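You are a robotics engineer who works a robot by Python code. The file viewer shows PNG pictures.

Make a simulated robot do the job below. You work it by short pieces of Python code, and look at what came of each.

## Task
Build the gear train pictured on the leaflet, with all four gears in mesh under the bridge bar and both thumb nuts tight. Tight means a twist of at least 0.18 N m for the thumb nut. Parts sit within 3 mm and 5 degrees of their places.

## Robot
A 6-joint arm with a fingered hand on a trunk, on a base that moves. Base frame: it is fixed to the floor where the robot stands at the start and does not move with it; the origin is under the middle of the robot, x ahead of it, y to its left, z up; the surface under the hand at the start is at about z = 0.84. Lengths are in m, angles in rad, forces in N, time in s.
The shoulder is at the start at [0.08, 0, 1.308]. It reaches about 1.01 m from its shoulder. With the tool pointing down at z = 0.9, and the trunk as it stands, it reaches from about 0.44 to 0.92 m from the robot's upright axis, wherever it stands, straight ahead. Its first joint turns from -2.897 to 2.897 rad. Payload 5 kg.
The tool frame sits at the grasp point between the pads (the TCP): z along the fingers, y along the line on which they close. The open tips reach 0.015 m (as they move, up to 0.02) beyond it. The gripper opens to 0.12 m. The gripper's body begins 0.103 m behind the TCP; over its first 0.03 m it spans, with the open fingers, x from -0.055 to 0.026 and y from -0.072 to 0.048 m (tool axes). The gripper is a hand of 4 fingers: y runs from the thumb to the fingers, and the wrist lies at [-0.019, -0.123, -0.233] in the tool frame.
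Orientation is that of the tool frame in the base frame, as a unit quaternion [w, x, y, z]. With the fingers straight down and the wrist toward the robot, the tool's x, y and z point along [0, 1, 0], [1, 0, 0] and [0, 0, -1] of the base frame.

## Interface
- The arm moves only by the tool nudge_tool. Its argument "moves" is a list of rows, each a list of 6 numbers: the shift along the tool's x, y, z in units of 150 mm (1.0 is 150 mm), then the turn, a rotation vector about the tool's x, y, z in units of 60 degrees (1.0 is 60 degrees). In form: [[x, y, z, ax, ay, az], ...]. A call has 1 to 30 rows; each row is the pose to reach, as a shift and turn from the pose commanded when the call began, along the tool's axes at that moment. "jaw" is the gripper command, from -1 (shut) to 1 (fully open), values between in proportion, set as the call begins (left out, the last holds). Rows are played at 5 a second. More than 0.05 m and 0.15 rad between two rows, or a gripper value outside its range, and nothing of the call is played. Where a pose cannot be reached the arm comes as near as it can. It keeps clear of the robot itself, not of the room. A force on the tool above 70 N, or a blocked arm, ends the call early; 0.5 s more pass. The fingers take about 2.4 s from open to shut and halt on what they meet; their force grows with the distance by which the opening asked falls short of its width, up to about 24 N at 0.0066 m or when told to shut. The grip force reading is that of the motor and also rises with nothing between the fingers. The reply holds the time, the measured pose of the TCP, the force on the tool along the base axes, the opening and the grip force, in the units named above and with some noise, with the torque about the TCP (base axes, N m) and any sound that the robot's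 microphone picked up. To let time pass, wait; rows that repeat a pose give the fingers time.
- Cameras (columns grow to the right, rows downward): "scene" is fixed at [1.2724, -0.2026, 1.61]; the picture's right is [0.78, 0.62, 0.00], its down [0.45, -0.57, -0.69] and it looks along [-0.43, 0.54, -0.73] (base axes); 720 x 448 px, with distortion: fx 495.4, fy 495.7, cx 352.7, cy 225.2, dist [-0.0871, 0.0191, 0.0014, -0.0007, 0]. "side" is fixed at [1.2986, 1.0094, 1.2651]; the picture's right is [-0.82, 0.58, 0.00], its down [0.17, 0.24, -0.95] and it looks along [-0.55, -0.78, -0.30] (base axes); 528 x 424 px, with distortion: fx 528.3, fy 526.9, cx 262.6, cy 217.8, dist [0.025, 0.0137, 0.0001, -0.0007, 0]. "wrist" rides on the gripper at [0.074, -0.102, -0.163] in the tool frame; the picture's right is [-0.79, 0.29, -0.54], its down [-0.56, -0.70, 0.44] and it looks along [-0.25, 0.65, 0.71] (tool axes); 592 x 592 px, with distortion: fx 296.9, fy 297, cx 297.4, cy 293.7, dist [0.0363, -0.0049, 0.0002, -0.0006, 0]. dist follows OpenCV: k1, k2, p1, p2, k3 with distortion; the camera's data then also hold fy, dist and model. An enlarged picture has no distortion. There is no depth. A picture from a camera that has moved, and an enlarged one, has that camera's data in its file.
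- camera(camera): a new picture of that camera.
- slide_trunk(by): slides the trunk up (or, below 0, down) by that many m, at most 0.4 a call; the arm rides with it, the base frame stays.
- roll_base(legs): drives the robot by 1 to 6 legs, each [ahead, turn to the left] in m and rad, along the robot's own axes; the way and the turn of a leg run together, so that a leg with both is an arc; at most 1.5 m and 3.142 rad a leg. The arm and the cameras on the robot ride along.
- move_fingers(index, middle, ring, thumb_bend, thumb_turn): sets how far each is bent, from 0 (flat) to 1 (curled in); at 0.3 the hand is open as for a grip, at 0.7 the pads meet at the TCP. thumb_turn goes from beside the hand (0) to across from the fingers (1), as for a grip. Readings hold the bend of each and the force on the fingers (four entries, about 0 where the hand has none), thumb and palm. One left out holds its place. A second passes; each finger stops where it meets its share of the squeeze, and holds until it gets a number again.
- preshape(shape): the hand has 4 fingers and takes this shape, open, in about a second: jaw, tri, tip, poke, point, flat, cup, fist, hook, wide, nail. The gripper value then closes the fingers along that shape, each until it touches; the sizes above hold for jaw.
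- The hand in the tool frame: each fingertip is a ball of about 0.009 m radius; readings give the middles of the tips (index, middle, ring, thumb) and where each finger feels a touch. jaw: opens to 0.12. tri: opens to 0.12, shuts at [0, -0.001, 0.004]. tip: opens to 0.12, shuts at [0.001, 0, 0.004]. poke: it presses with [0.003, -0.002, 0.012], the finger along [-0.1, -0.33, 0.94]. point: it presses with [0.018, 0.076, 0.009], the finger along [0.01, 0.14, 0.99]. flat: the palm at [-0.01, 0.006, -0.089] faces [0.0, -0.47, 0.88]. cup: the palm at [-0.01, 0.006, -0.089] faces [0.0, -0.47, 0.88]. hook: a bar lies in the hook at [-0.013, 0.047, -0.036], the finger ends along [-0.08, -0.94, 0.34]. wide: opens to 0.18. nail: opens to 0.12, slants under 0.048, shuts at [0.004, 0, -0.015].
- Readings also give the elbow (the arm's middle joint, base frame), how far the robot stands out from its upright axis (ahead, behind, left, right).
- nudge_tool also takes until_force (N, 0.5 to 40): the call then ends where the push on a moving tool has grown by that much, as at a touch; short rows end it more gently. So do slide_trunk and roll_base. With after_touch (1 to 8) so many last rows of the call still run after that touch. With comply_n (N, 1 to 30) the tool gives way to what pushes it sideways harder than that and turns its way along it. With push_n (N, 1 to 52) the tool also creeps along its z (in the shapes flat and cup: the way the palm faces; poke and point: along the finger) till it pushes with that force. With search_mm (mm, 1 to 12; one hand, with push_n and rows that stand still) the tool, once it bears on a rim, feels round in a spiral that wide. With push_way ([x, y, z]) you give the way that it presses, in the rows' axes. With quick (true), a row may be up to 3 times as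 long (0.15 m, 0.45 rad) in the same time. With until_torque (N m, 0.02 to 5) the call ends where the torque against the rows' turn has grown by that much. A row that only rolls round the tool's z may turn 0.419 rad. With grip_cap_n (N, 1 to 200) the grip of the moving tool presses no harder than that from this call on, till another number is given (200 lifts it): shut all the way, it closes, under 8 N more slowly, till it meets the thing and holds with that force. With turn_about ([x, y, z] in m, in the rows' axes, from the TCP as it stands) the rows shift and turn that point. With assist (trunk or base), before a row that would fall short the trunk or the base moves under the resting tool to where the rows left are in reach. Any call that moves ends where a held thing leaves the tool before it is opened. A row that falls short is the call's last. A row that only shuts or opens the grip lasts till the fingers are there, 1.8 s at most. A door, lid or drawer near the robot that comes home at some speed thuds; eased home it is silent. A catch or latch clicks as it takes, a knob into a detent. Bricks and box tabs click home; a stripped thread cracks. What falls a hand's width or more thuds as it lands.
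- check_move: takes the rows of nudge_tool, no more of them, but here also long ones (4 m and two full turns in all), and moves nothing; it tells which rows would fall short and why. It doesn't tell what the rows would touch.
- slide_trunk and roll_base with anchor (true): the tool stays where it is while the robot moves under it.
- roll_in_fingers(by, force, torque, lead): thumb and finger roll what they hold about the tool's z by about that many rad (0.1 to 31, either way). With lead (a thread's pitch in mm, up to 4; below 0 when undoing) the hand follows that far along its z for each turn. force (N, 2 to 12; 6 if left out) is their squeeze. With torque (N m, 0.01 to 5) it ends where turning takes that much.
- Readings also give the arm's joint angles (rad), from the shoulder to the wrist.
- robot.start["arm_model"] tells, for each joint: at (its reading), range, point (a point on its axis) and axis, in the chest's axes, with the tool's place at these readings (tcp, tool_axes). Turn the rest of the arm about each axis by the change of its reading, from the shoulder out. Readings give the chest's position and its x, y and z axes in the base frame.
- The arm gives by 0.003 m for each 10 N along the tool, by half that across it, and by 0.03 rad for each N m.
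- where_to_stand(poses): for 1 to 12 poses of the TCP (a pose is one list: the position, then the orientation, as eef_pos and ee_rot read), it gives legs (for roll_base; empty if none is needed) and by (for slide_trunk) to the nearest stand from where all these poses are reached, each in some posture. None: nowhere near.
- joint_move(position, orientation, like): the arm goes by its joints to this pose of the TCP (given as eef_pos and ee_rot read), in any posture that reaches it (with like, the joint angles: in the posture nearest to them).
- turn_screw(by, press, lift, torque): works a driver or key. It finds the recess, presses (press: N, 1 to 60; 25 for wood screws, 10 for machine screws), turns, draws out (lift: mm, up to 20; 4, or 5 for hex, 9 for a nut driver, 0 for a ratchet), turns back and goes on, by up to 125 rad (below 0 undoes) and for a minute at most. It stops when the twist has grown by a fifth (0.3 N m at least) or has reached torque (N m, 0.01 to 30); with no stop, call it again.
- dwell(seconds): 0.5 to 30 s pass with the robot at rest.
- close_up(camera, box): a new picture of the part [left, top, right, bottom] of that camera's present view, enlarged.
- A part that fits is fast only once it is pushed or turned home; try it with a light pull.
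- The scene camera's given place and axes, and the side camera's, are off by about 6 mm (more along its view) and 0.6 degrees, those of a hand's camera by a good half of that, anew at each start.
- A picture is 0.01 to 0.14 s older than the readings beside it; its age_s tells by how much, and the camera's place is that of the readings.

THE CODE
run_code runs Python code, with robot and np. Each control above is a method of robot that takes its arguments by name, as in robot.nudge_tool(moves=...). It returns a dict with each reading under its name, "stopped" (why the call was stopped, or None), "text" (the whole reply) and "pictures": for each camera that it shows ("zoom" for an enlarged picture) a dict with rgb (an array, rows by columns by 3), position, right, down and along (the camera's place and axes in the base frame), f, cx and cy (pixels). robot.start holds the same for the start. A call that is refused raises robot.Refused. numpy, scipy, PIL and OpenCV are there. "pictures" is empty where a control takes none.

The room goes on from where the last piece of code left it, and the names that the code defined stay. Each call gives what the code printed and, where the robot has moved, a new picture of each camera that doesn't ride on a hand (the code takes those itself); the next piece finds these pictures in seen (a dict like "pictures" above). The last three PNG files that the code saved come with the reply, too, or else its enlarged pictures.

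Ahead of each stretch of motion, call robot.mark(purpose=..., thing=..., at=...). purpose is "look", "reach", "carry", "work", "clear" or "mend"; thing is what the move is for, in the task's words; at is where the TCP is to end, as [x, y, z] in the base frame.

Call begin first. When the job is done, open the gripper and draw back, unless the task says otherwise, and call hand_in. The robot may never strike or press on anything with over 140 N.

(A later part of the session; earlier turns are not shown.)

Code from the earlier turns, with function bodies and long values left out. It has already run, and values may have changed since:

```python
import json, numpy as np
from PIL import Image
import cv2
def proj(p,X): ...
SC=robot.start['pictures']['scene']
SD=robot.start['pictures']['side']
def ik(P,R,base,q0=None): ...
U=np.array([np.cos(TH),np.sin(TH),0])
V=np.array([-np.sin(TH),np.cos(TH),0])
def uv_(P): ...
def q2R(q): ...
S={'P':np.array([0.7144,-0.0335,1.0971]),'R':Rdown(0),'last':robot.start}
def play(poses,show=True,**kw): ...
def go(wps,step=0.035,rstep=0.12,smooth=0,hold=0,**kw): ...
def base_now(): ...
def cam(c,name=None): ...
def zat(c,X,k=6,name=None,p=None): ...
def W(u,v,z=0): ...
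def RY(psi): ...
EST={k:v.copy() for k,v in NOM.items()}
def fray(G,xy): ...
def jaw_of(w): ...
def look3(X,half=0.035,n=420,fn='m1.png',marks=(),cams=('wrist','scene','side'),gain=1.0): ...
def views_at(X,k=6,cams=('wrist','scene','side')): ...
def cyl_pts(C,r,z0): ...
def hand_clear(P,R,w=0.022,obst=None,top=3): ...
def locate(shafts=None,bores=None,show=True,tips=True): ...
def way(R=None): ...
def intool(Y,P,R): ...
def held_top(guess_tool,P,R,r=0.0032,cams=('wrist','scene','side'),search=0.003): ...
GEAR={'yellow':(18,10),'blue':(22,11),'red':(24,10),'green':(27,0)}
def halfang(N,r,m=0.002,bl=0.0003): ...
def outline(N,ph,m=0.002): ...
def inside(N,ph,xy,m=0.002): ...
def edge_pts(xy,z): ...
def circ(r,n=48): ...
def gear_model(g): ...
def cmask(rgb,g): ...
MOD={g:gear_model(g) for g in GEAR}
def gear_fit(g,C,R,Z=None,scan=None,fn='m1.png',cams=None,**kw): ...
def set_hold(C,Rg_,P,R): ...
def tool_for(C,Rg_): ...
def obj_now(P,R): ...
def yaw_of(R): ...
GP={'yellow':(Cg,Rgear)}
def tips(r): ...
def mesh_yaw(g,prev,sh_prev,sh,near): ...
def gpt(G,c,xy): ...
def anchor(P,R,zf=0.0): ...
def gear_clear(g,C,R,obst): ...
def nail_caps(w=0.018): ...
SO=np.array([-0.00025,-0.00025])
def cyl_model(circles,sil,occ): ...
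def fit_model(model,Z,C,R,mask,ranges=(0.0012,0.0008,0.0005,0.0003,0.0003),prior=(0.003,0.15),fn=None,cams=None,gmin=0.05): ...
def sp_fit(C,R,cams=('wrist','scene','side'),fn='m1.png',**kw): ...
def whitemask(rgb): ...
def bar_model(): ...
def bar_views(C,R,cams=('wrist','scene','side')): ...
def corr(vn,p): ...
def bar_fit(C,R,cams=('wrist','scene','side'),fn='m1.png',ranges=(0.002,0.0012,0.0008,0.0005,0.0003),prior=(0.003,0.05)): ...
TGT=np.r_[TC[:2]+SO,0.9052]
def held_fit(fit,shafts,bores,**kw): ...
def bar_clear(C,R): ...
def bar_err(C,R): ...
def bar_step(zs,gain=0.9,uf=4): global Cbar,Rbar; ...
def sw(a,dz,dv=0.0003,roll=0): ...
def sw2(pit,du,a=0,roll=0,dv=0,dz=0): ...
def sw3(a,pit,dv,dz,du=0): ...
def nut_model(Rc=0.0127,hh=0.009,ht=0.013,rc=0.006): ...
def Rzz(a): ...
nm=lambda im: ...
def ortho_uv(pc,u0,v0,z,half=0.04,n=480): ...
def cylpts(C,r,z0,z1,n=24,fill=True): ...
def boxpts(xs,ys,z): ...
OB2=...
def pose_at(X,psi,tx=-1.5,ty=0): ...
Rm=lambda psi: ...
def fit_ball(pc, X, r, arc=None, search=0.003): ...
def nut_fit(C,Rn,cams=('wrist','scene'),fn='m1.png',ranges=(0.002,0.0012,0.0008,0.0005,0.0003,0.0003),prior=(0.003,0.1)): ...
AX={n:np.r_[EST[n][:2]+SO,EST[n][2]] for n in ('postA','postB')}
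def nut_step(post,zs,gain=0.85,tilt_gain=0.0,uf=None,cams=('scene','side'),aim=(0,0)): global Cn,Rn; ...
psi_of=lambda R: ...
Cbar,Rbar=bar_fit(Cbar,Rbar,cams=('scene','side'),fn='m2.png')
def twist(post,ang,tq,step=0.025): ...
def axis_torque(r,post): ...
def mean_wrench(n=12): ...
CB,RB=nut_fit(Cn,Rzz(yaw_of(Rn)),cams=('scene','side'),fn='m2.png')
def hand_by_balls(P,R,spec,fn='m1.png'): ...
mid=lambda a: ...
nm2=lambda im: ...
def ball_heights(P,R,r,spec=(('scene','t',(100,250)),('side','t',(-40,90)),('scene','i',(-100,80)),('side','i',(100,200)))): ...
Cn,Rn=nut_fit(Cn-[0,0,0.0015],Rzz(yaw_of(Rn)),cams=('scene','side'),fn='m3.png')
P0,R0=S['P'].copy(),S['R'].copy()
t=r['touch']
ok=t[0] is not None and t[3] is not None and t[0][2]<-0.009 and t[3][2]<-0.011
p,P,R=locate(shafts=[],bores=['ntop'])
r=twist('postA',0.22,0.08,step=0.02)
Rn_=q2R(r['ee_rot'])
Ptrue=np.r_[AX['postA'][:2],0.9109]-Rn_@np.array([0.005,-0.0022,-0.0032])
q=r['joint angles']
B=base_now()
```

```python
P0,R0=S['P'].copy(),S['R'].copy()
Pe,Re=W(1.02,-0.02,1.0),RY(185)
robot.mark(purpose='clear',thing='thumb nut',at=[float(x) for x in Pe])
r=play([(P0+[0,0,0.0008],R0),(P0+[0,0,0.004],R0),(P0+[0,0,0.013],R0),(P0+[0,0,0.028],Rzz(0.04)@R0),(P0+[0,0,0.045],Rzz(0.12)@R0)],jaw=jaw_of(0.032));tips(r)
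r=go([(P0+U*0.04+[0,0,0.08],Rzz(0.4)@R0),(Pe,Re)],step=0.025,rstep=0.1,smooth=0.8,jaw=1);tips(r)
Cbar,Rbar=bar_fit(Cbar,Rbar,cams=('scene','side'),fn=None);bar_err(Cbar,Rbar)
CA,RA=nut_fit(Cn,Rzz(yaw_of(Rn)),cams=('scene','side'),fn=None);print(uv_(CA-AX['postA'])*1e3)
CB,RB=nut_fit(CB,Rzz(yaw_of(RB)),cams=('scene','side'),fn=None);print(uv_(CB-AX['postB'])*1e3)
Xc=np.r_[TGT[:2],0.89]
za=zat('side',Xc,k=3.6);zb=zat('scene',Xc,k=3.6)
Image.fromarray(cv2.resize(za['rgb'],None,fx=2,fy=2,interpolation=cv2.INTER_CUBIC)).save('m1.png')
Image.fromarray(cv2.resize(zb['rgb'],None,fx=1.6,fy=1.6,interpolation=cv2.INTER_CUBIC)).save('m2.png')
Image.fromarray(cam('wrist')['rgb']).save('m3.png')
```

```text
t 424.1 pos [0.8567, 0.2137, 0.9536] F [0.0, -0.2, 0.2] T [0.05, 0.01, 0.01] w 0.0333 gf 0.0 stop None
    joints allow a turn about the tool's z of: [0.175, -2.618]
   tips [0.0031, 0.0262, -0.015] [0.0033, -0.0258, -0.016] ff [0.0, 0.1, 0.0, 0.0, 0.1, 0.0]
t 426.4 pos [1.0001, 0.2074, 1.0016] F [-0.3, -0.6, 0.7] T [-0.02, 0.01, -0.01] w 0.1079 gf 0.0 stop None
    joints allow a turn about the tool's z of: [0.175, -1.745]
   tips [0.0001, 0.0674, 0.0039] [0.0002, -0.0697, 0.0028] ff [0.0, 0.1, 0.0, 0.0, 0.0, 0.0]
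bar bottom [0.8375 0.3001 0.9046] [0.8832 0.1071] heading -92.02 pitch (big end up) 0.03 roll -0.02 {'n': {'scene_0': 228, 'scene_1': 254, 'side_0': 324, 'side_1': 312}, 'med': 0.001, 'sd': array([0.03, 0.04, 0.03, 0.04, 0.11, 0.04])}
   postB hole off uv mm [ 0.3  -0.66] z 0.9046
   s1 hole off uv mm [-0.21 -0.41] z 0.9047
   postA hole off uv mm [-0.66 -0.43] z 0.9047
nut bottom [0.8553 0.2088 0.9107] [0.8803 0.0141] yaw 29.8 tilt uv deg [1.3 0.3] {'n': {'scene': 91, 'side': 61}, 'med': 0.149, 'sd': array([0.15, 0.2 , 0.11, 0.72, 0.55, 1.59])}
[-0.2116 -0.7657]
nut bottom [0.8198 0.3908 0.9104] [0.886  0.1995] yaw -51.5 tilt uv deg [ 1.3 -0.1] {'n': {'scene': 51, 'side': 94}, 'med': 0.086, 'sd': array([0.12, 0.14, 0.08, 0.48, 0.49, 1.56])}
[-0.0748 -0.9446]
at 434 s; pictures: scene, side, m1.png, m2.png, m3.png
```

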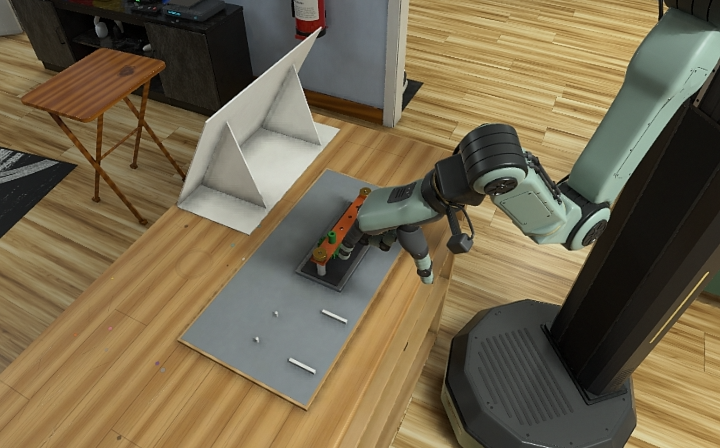

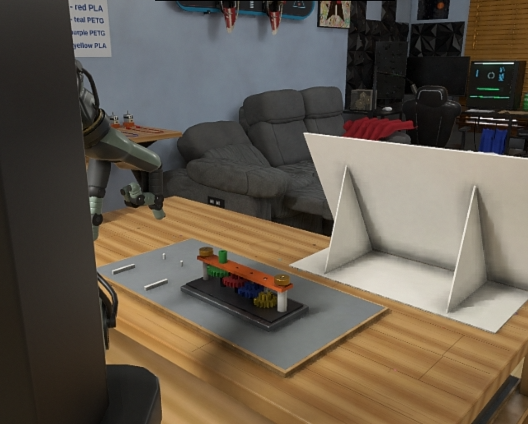

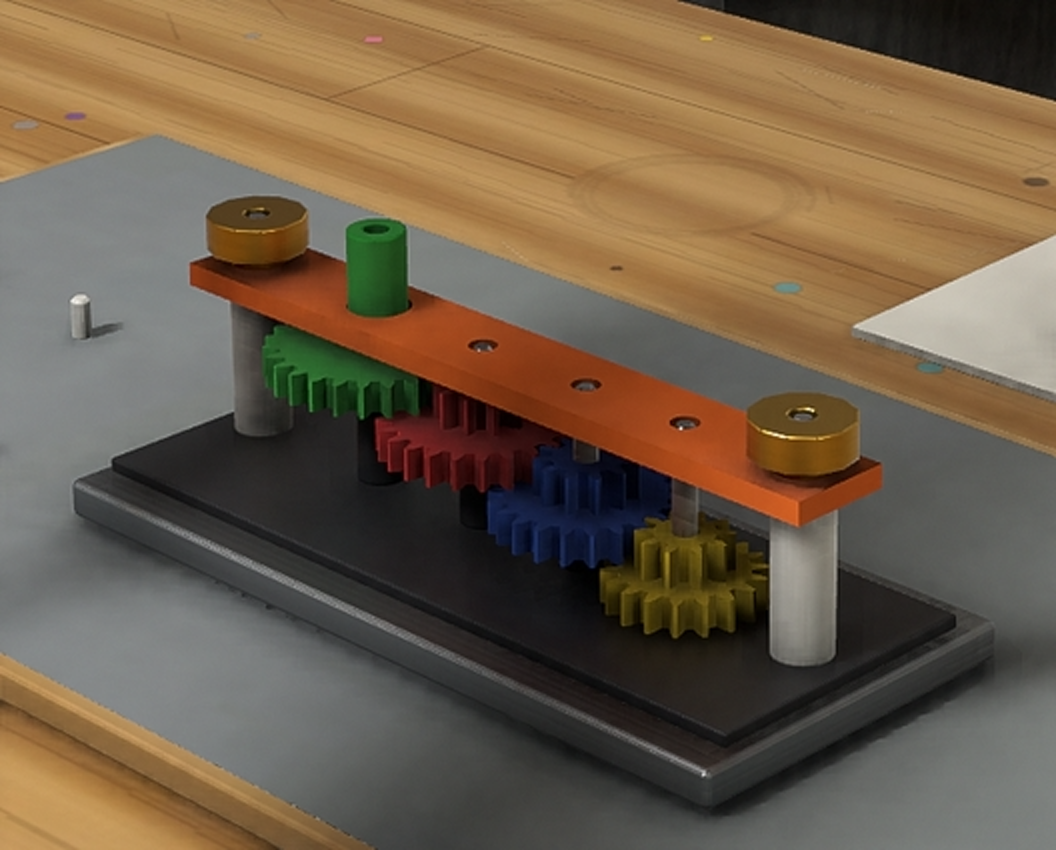

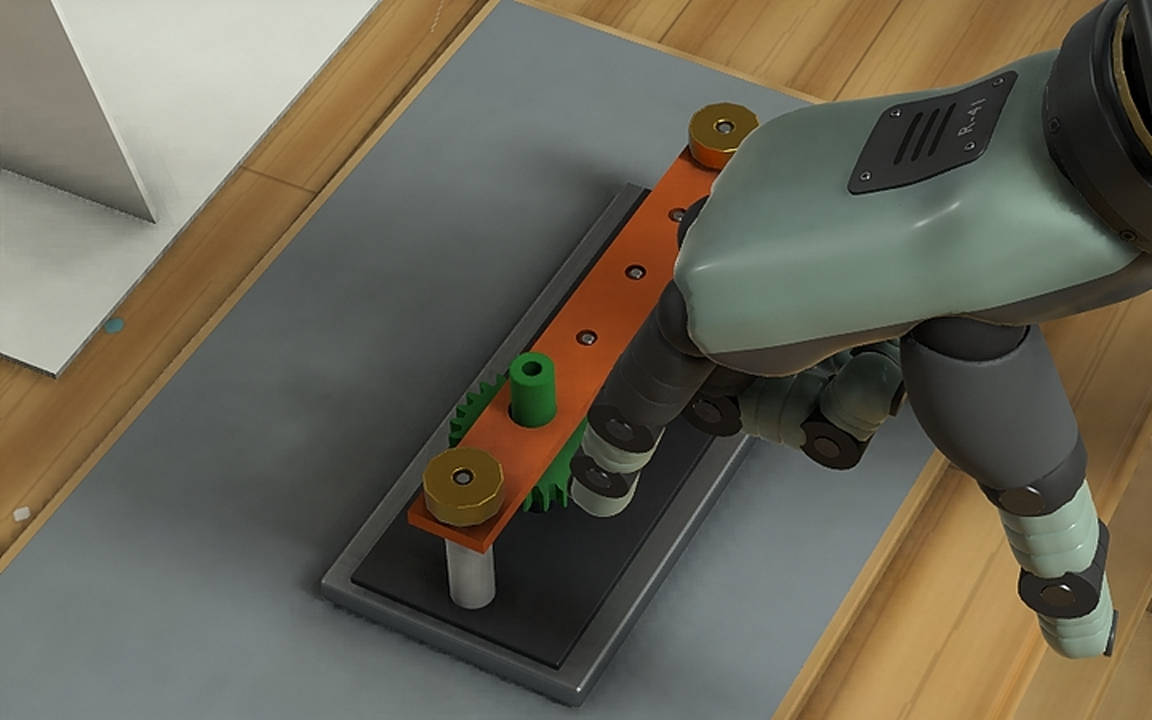

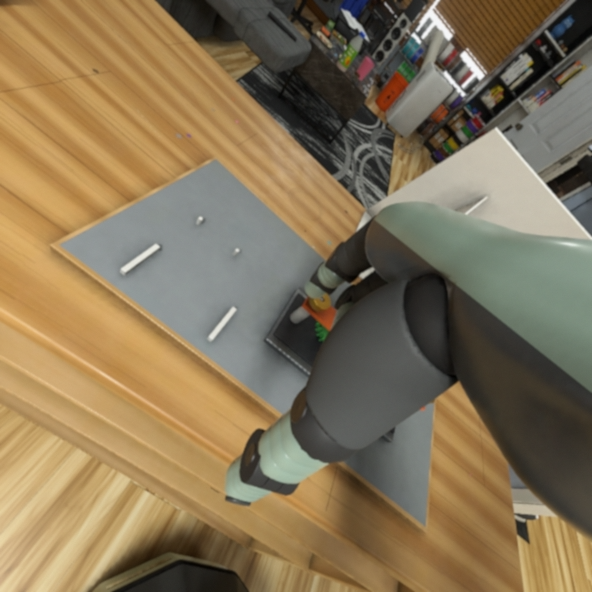

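```python
for g,s in (('yellow','s4'),('blue','s3'),('red','s2'),('green','s1')):
    C,Rg_=GP[g];C0=np.r_[EST[s][:2]+SO,C[2]];Z=views_at(C0+[0,0,0.008],cams=('side',));best=None
    for a in np.linspace(0,2*np.pi/GEAR[g][0],4,endpoint=False):
        C_,R_,info=fit_model(MOD[g],Z,C0,Rzz(a)@Rg_,lambda im:cmask(im,g),prior=(0.0008,0.03),gmin=0.03)
        sc=info['med']/max(info['n']['side'],1)
        if best is None or sc<best[0]: best=(sc,C_,R_,info)
    _,C_,R_,info=best;print(g,'z now',C_[2].round(4),'seated',C[2].round(4),'off mm',(uv_(C_-C0)*1e3).round(1),'tilt',np.degrees(np.arccos(R_[2,2])).round(1),info['med'],info['n'])
z=zat('side',np.r_[TGT[:2],0.885],k=6);Image.fromarray(np.clip(cv2.resize(z['rgb'],None,fx=2,fy=2,interpolation=cv2.INTER_CUBIC)*1.5,0,255).astype(np.uint8)).save('m1.png')
```

```text
yellow z now 0.866 seated 0.8659 off mm [ 0.1 -0.4] tilt 0.2 0.006 {'side': 373}
blue z now 0.8748 seated 0.8743 off mm [-0.3 -0.1] tilt 0.4 0.091 {'side': 301}
red z now 0.884 seated 0.884 off mm [ 0.3 -0.3] tilt 0.3 0.002 {'side': 230}
green z now 0.8928 seated 0.8917 off mm [-0.1 -0.7] tilt 0.2 0.014 {'side': 315}
at 439 s; pictures: m1.png
```

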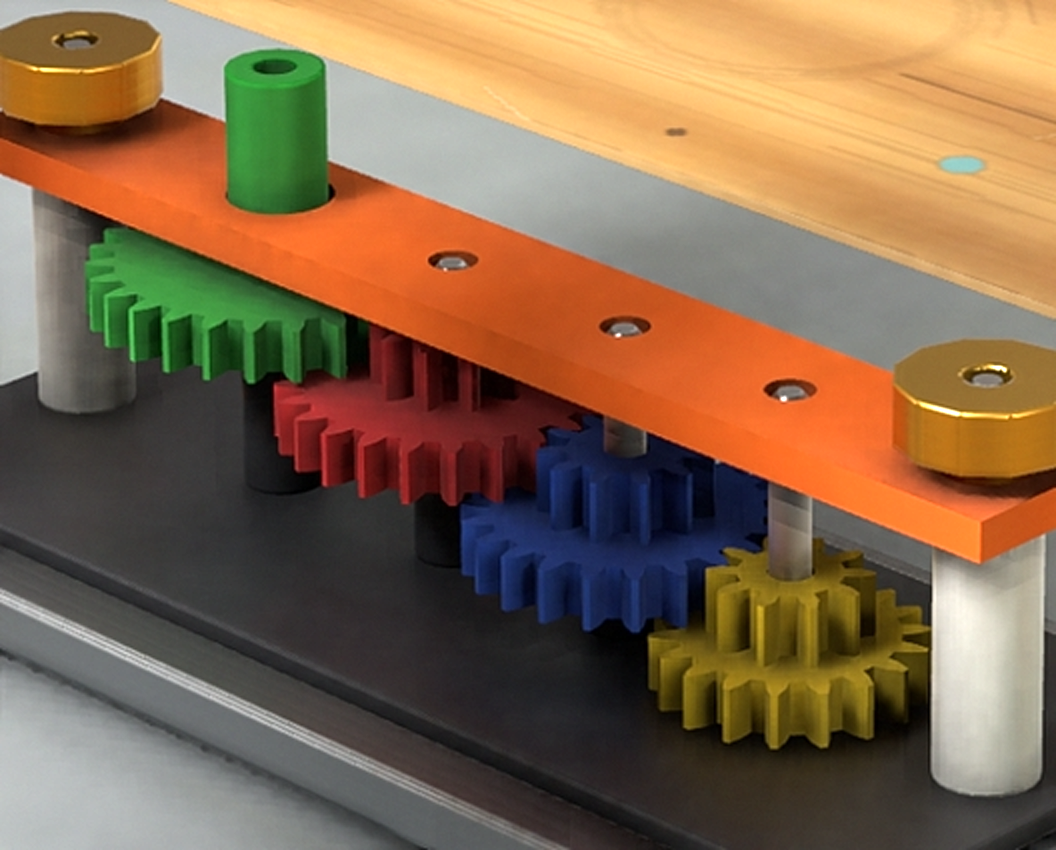

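Request:
hand_in()

```text
Handed in.
```

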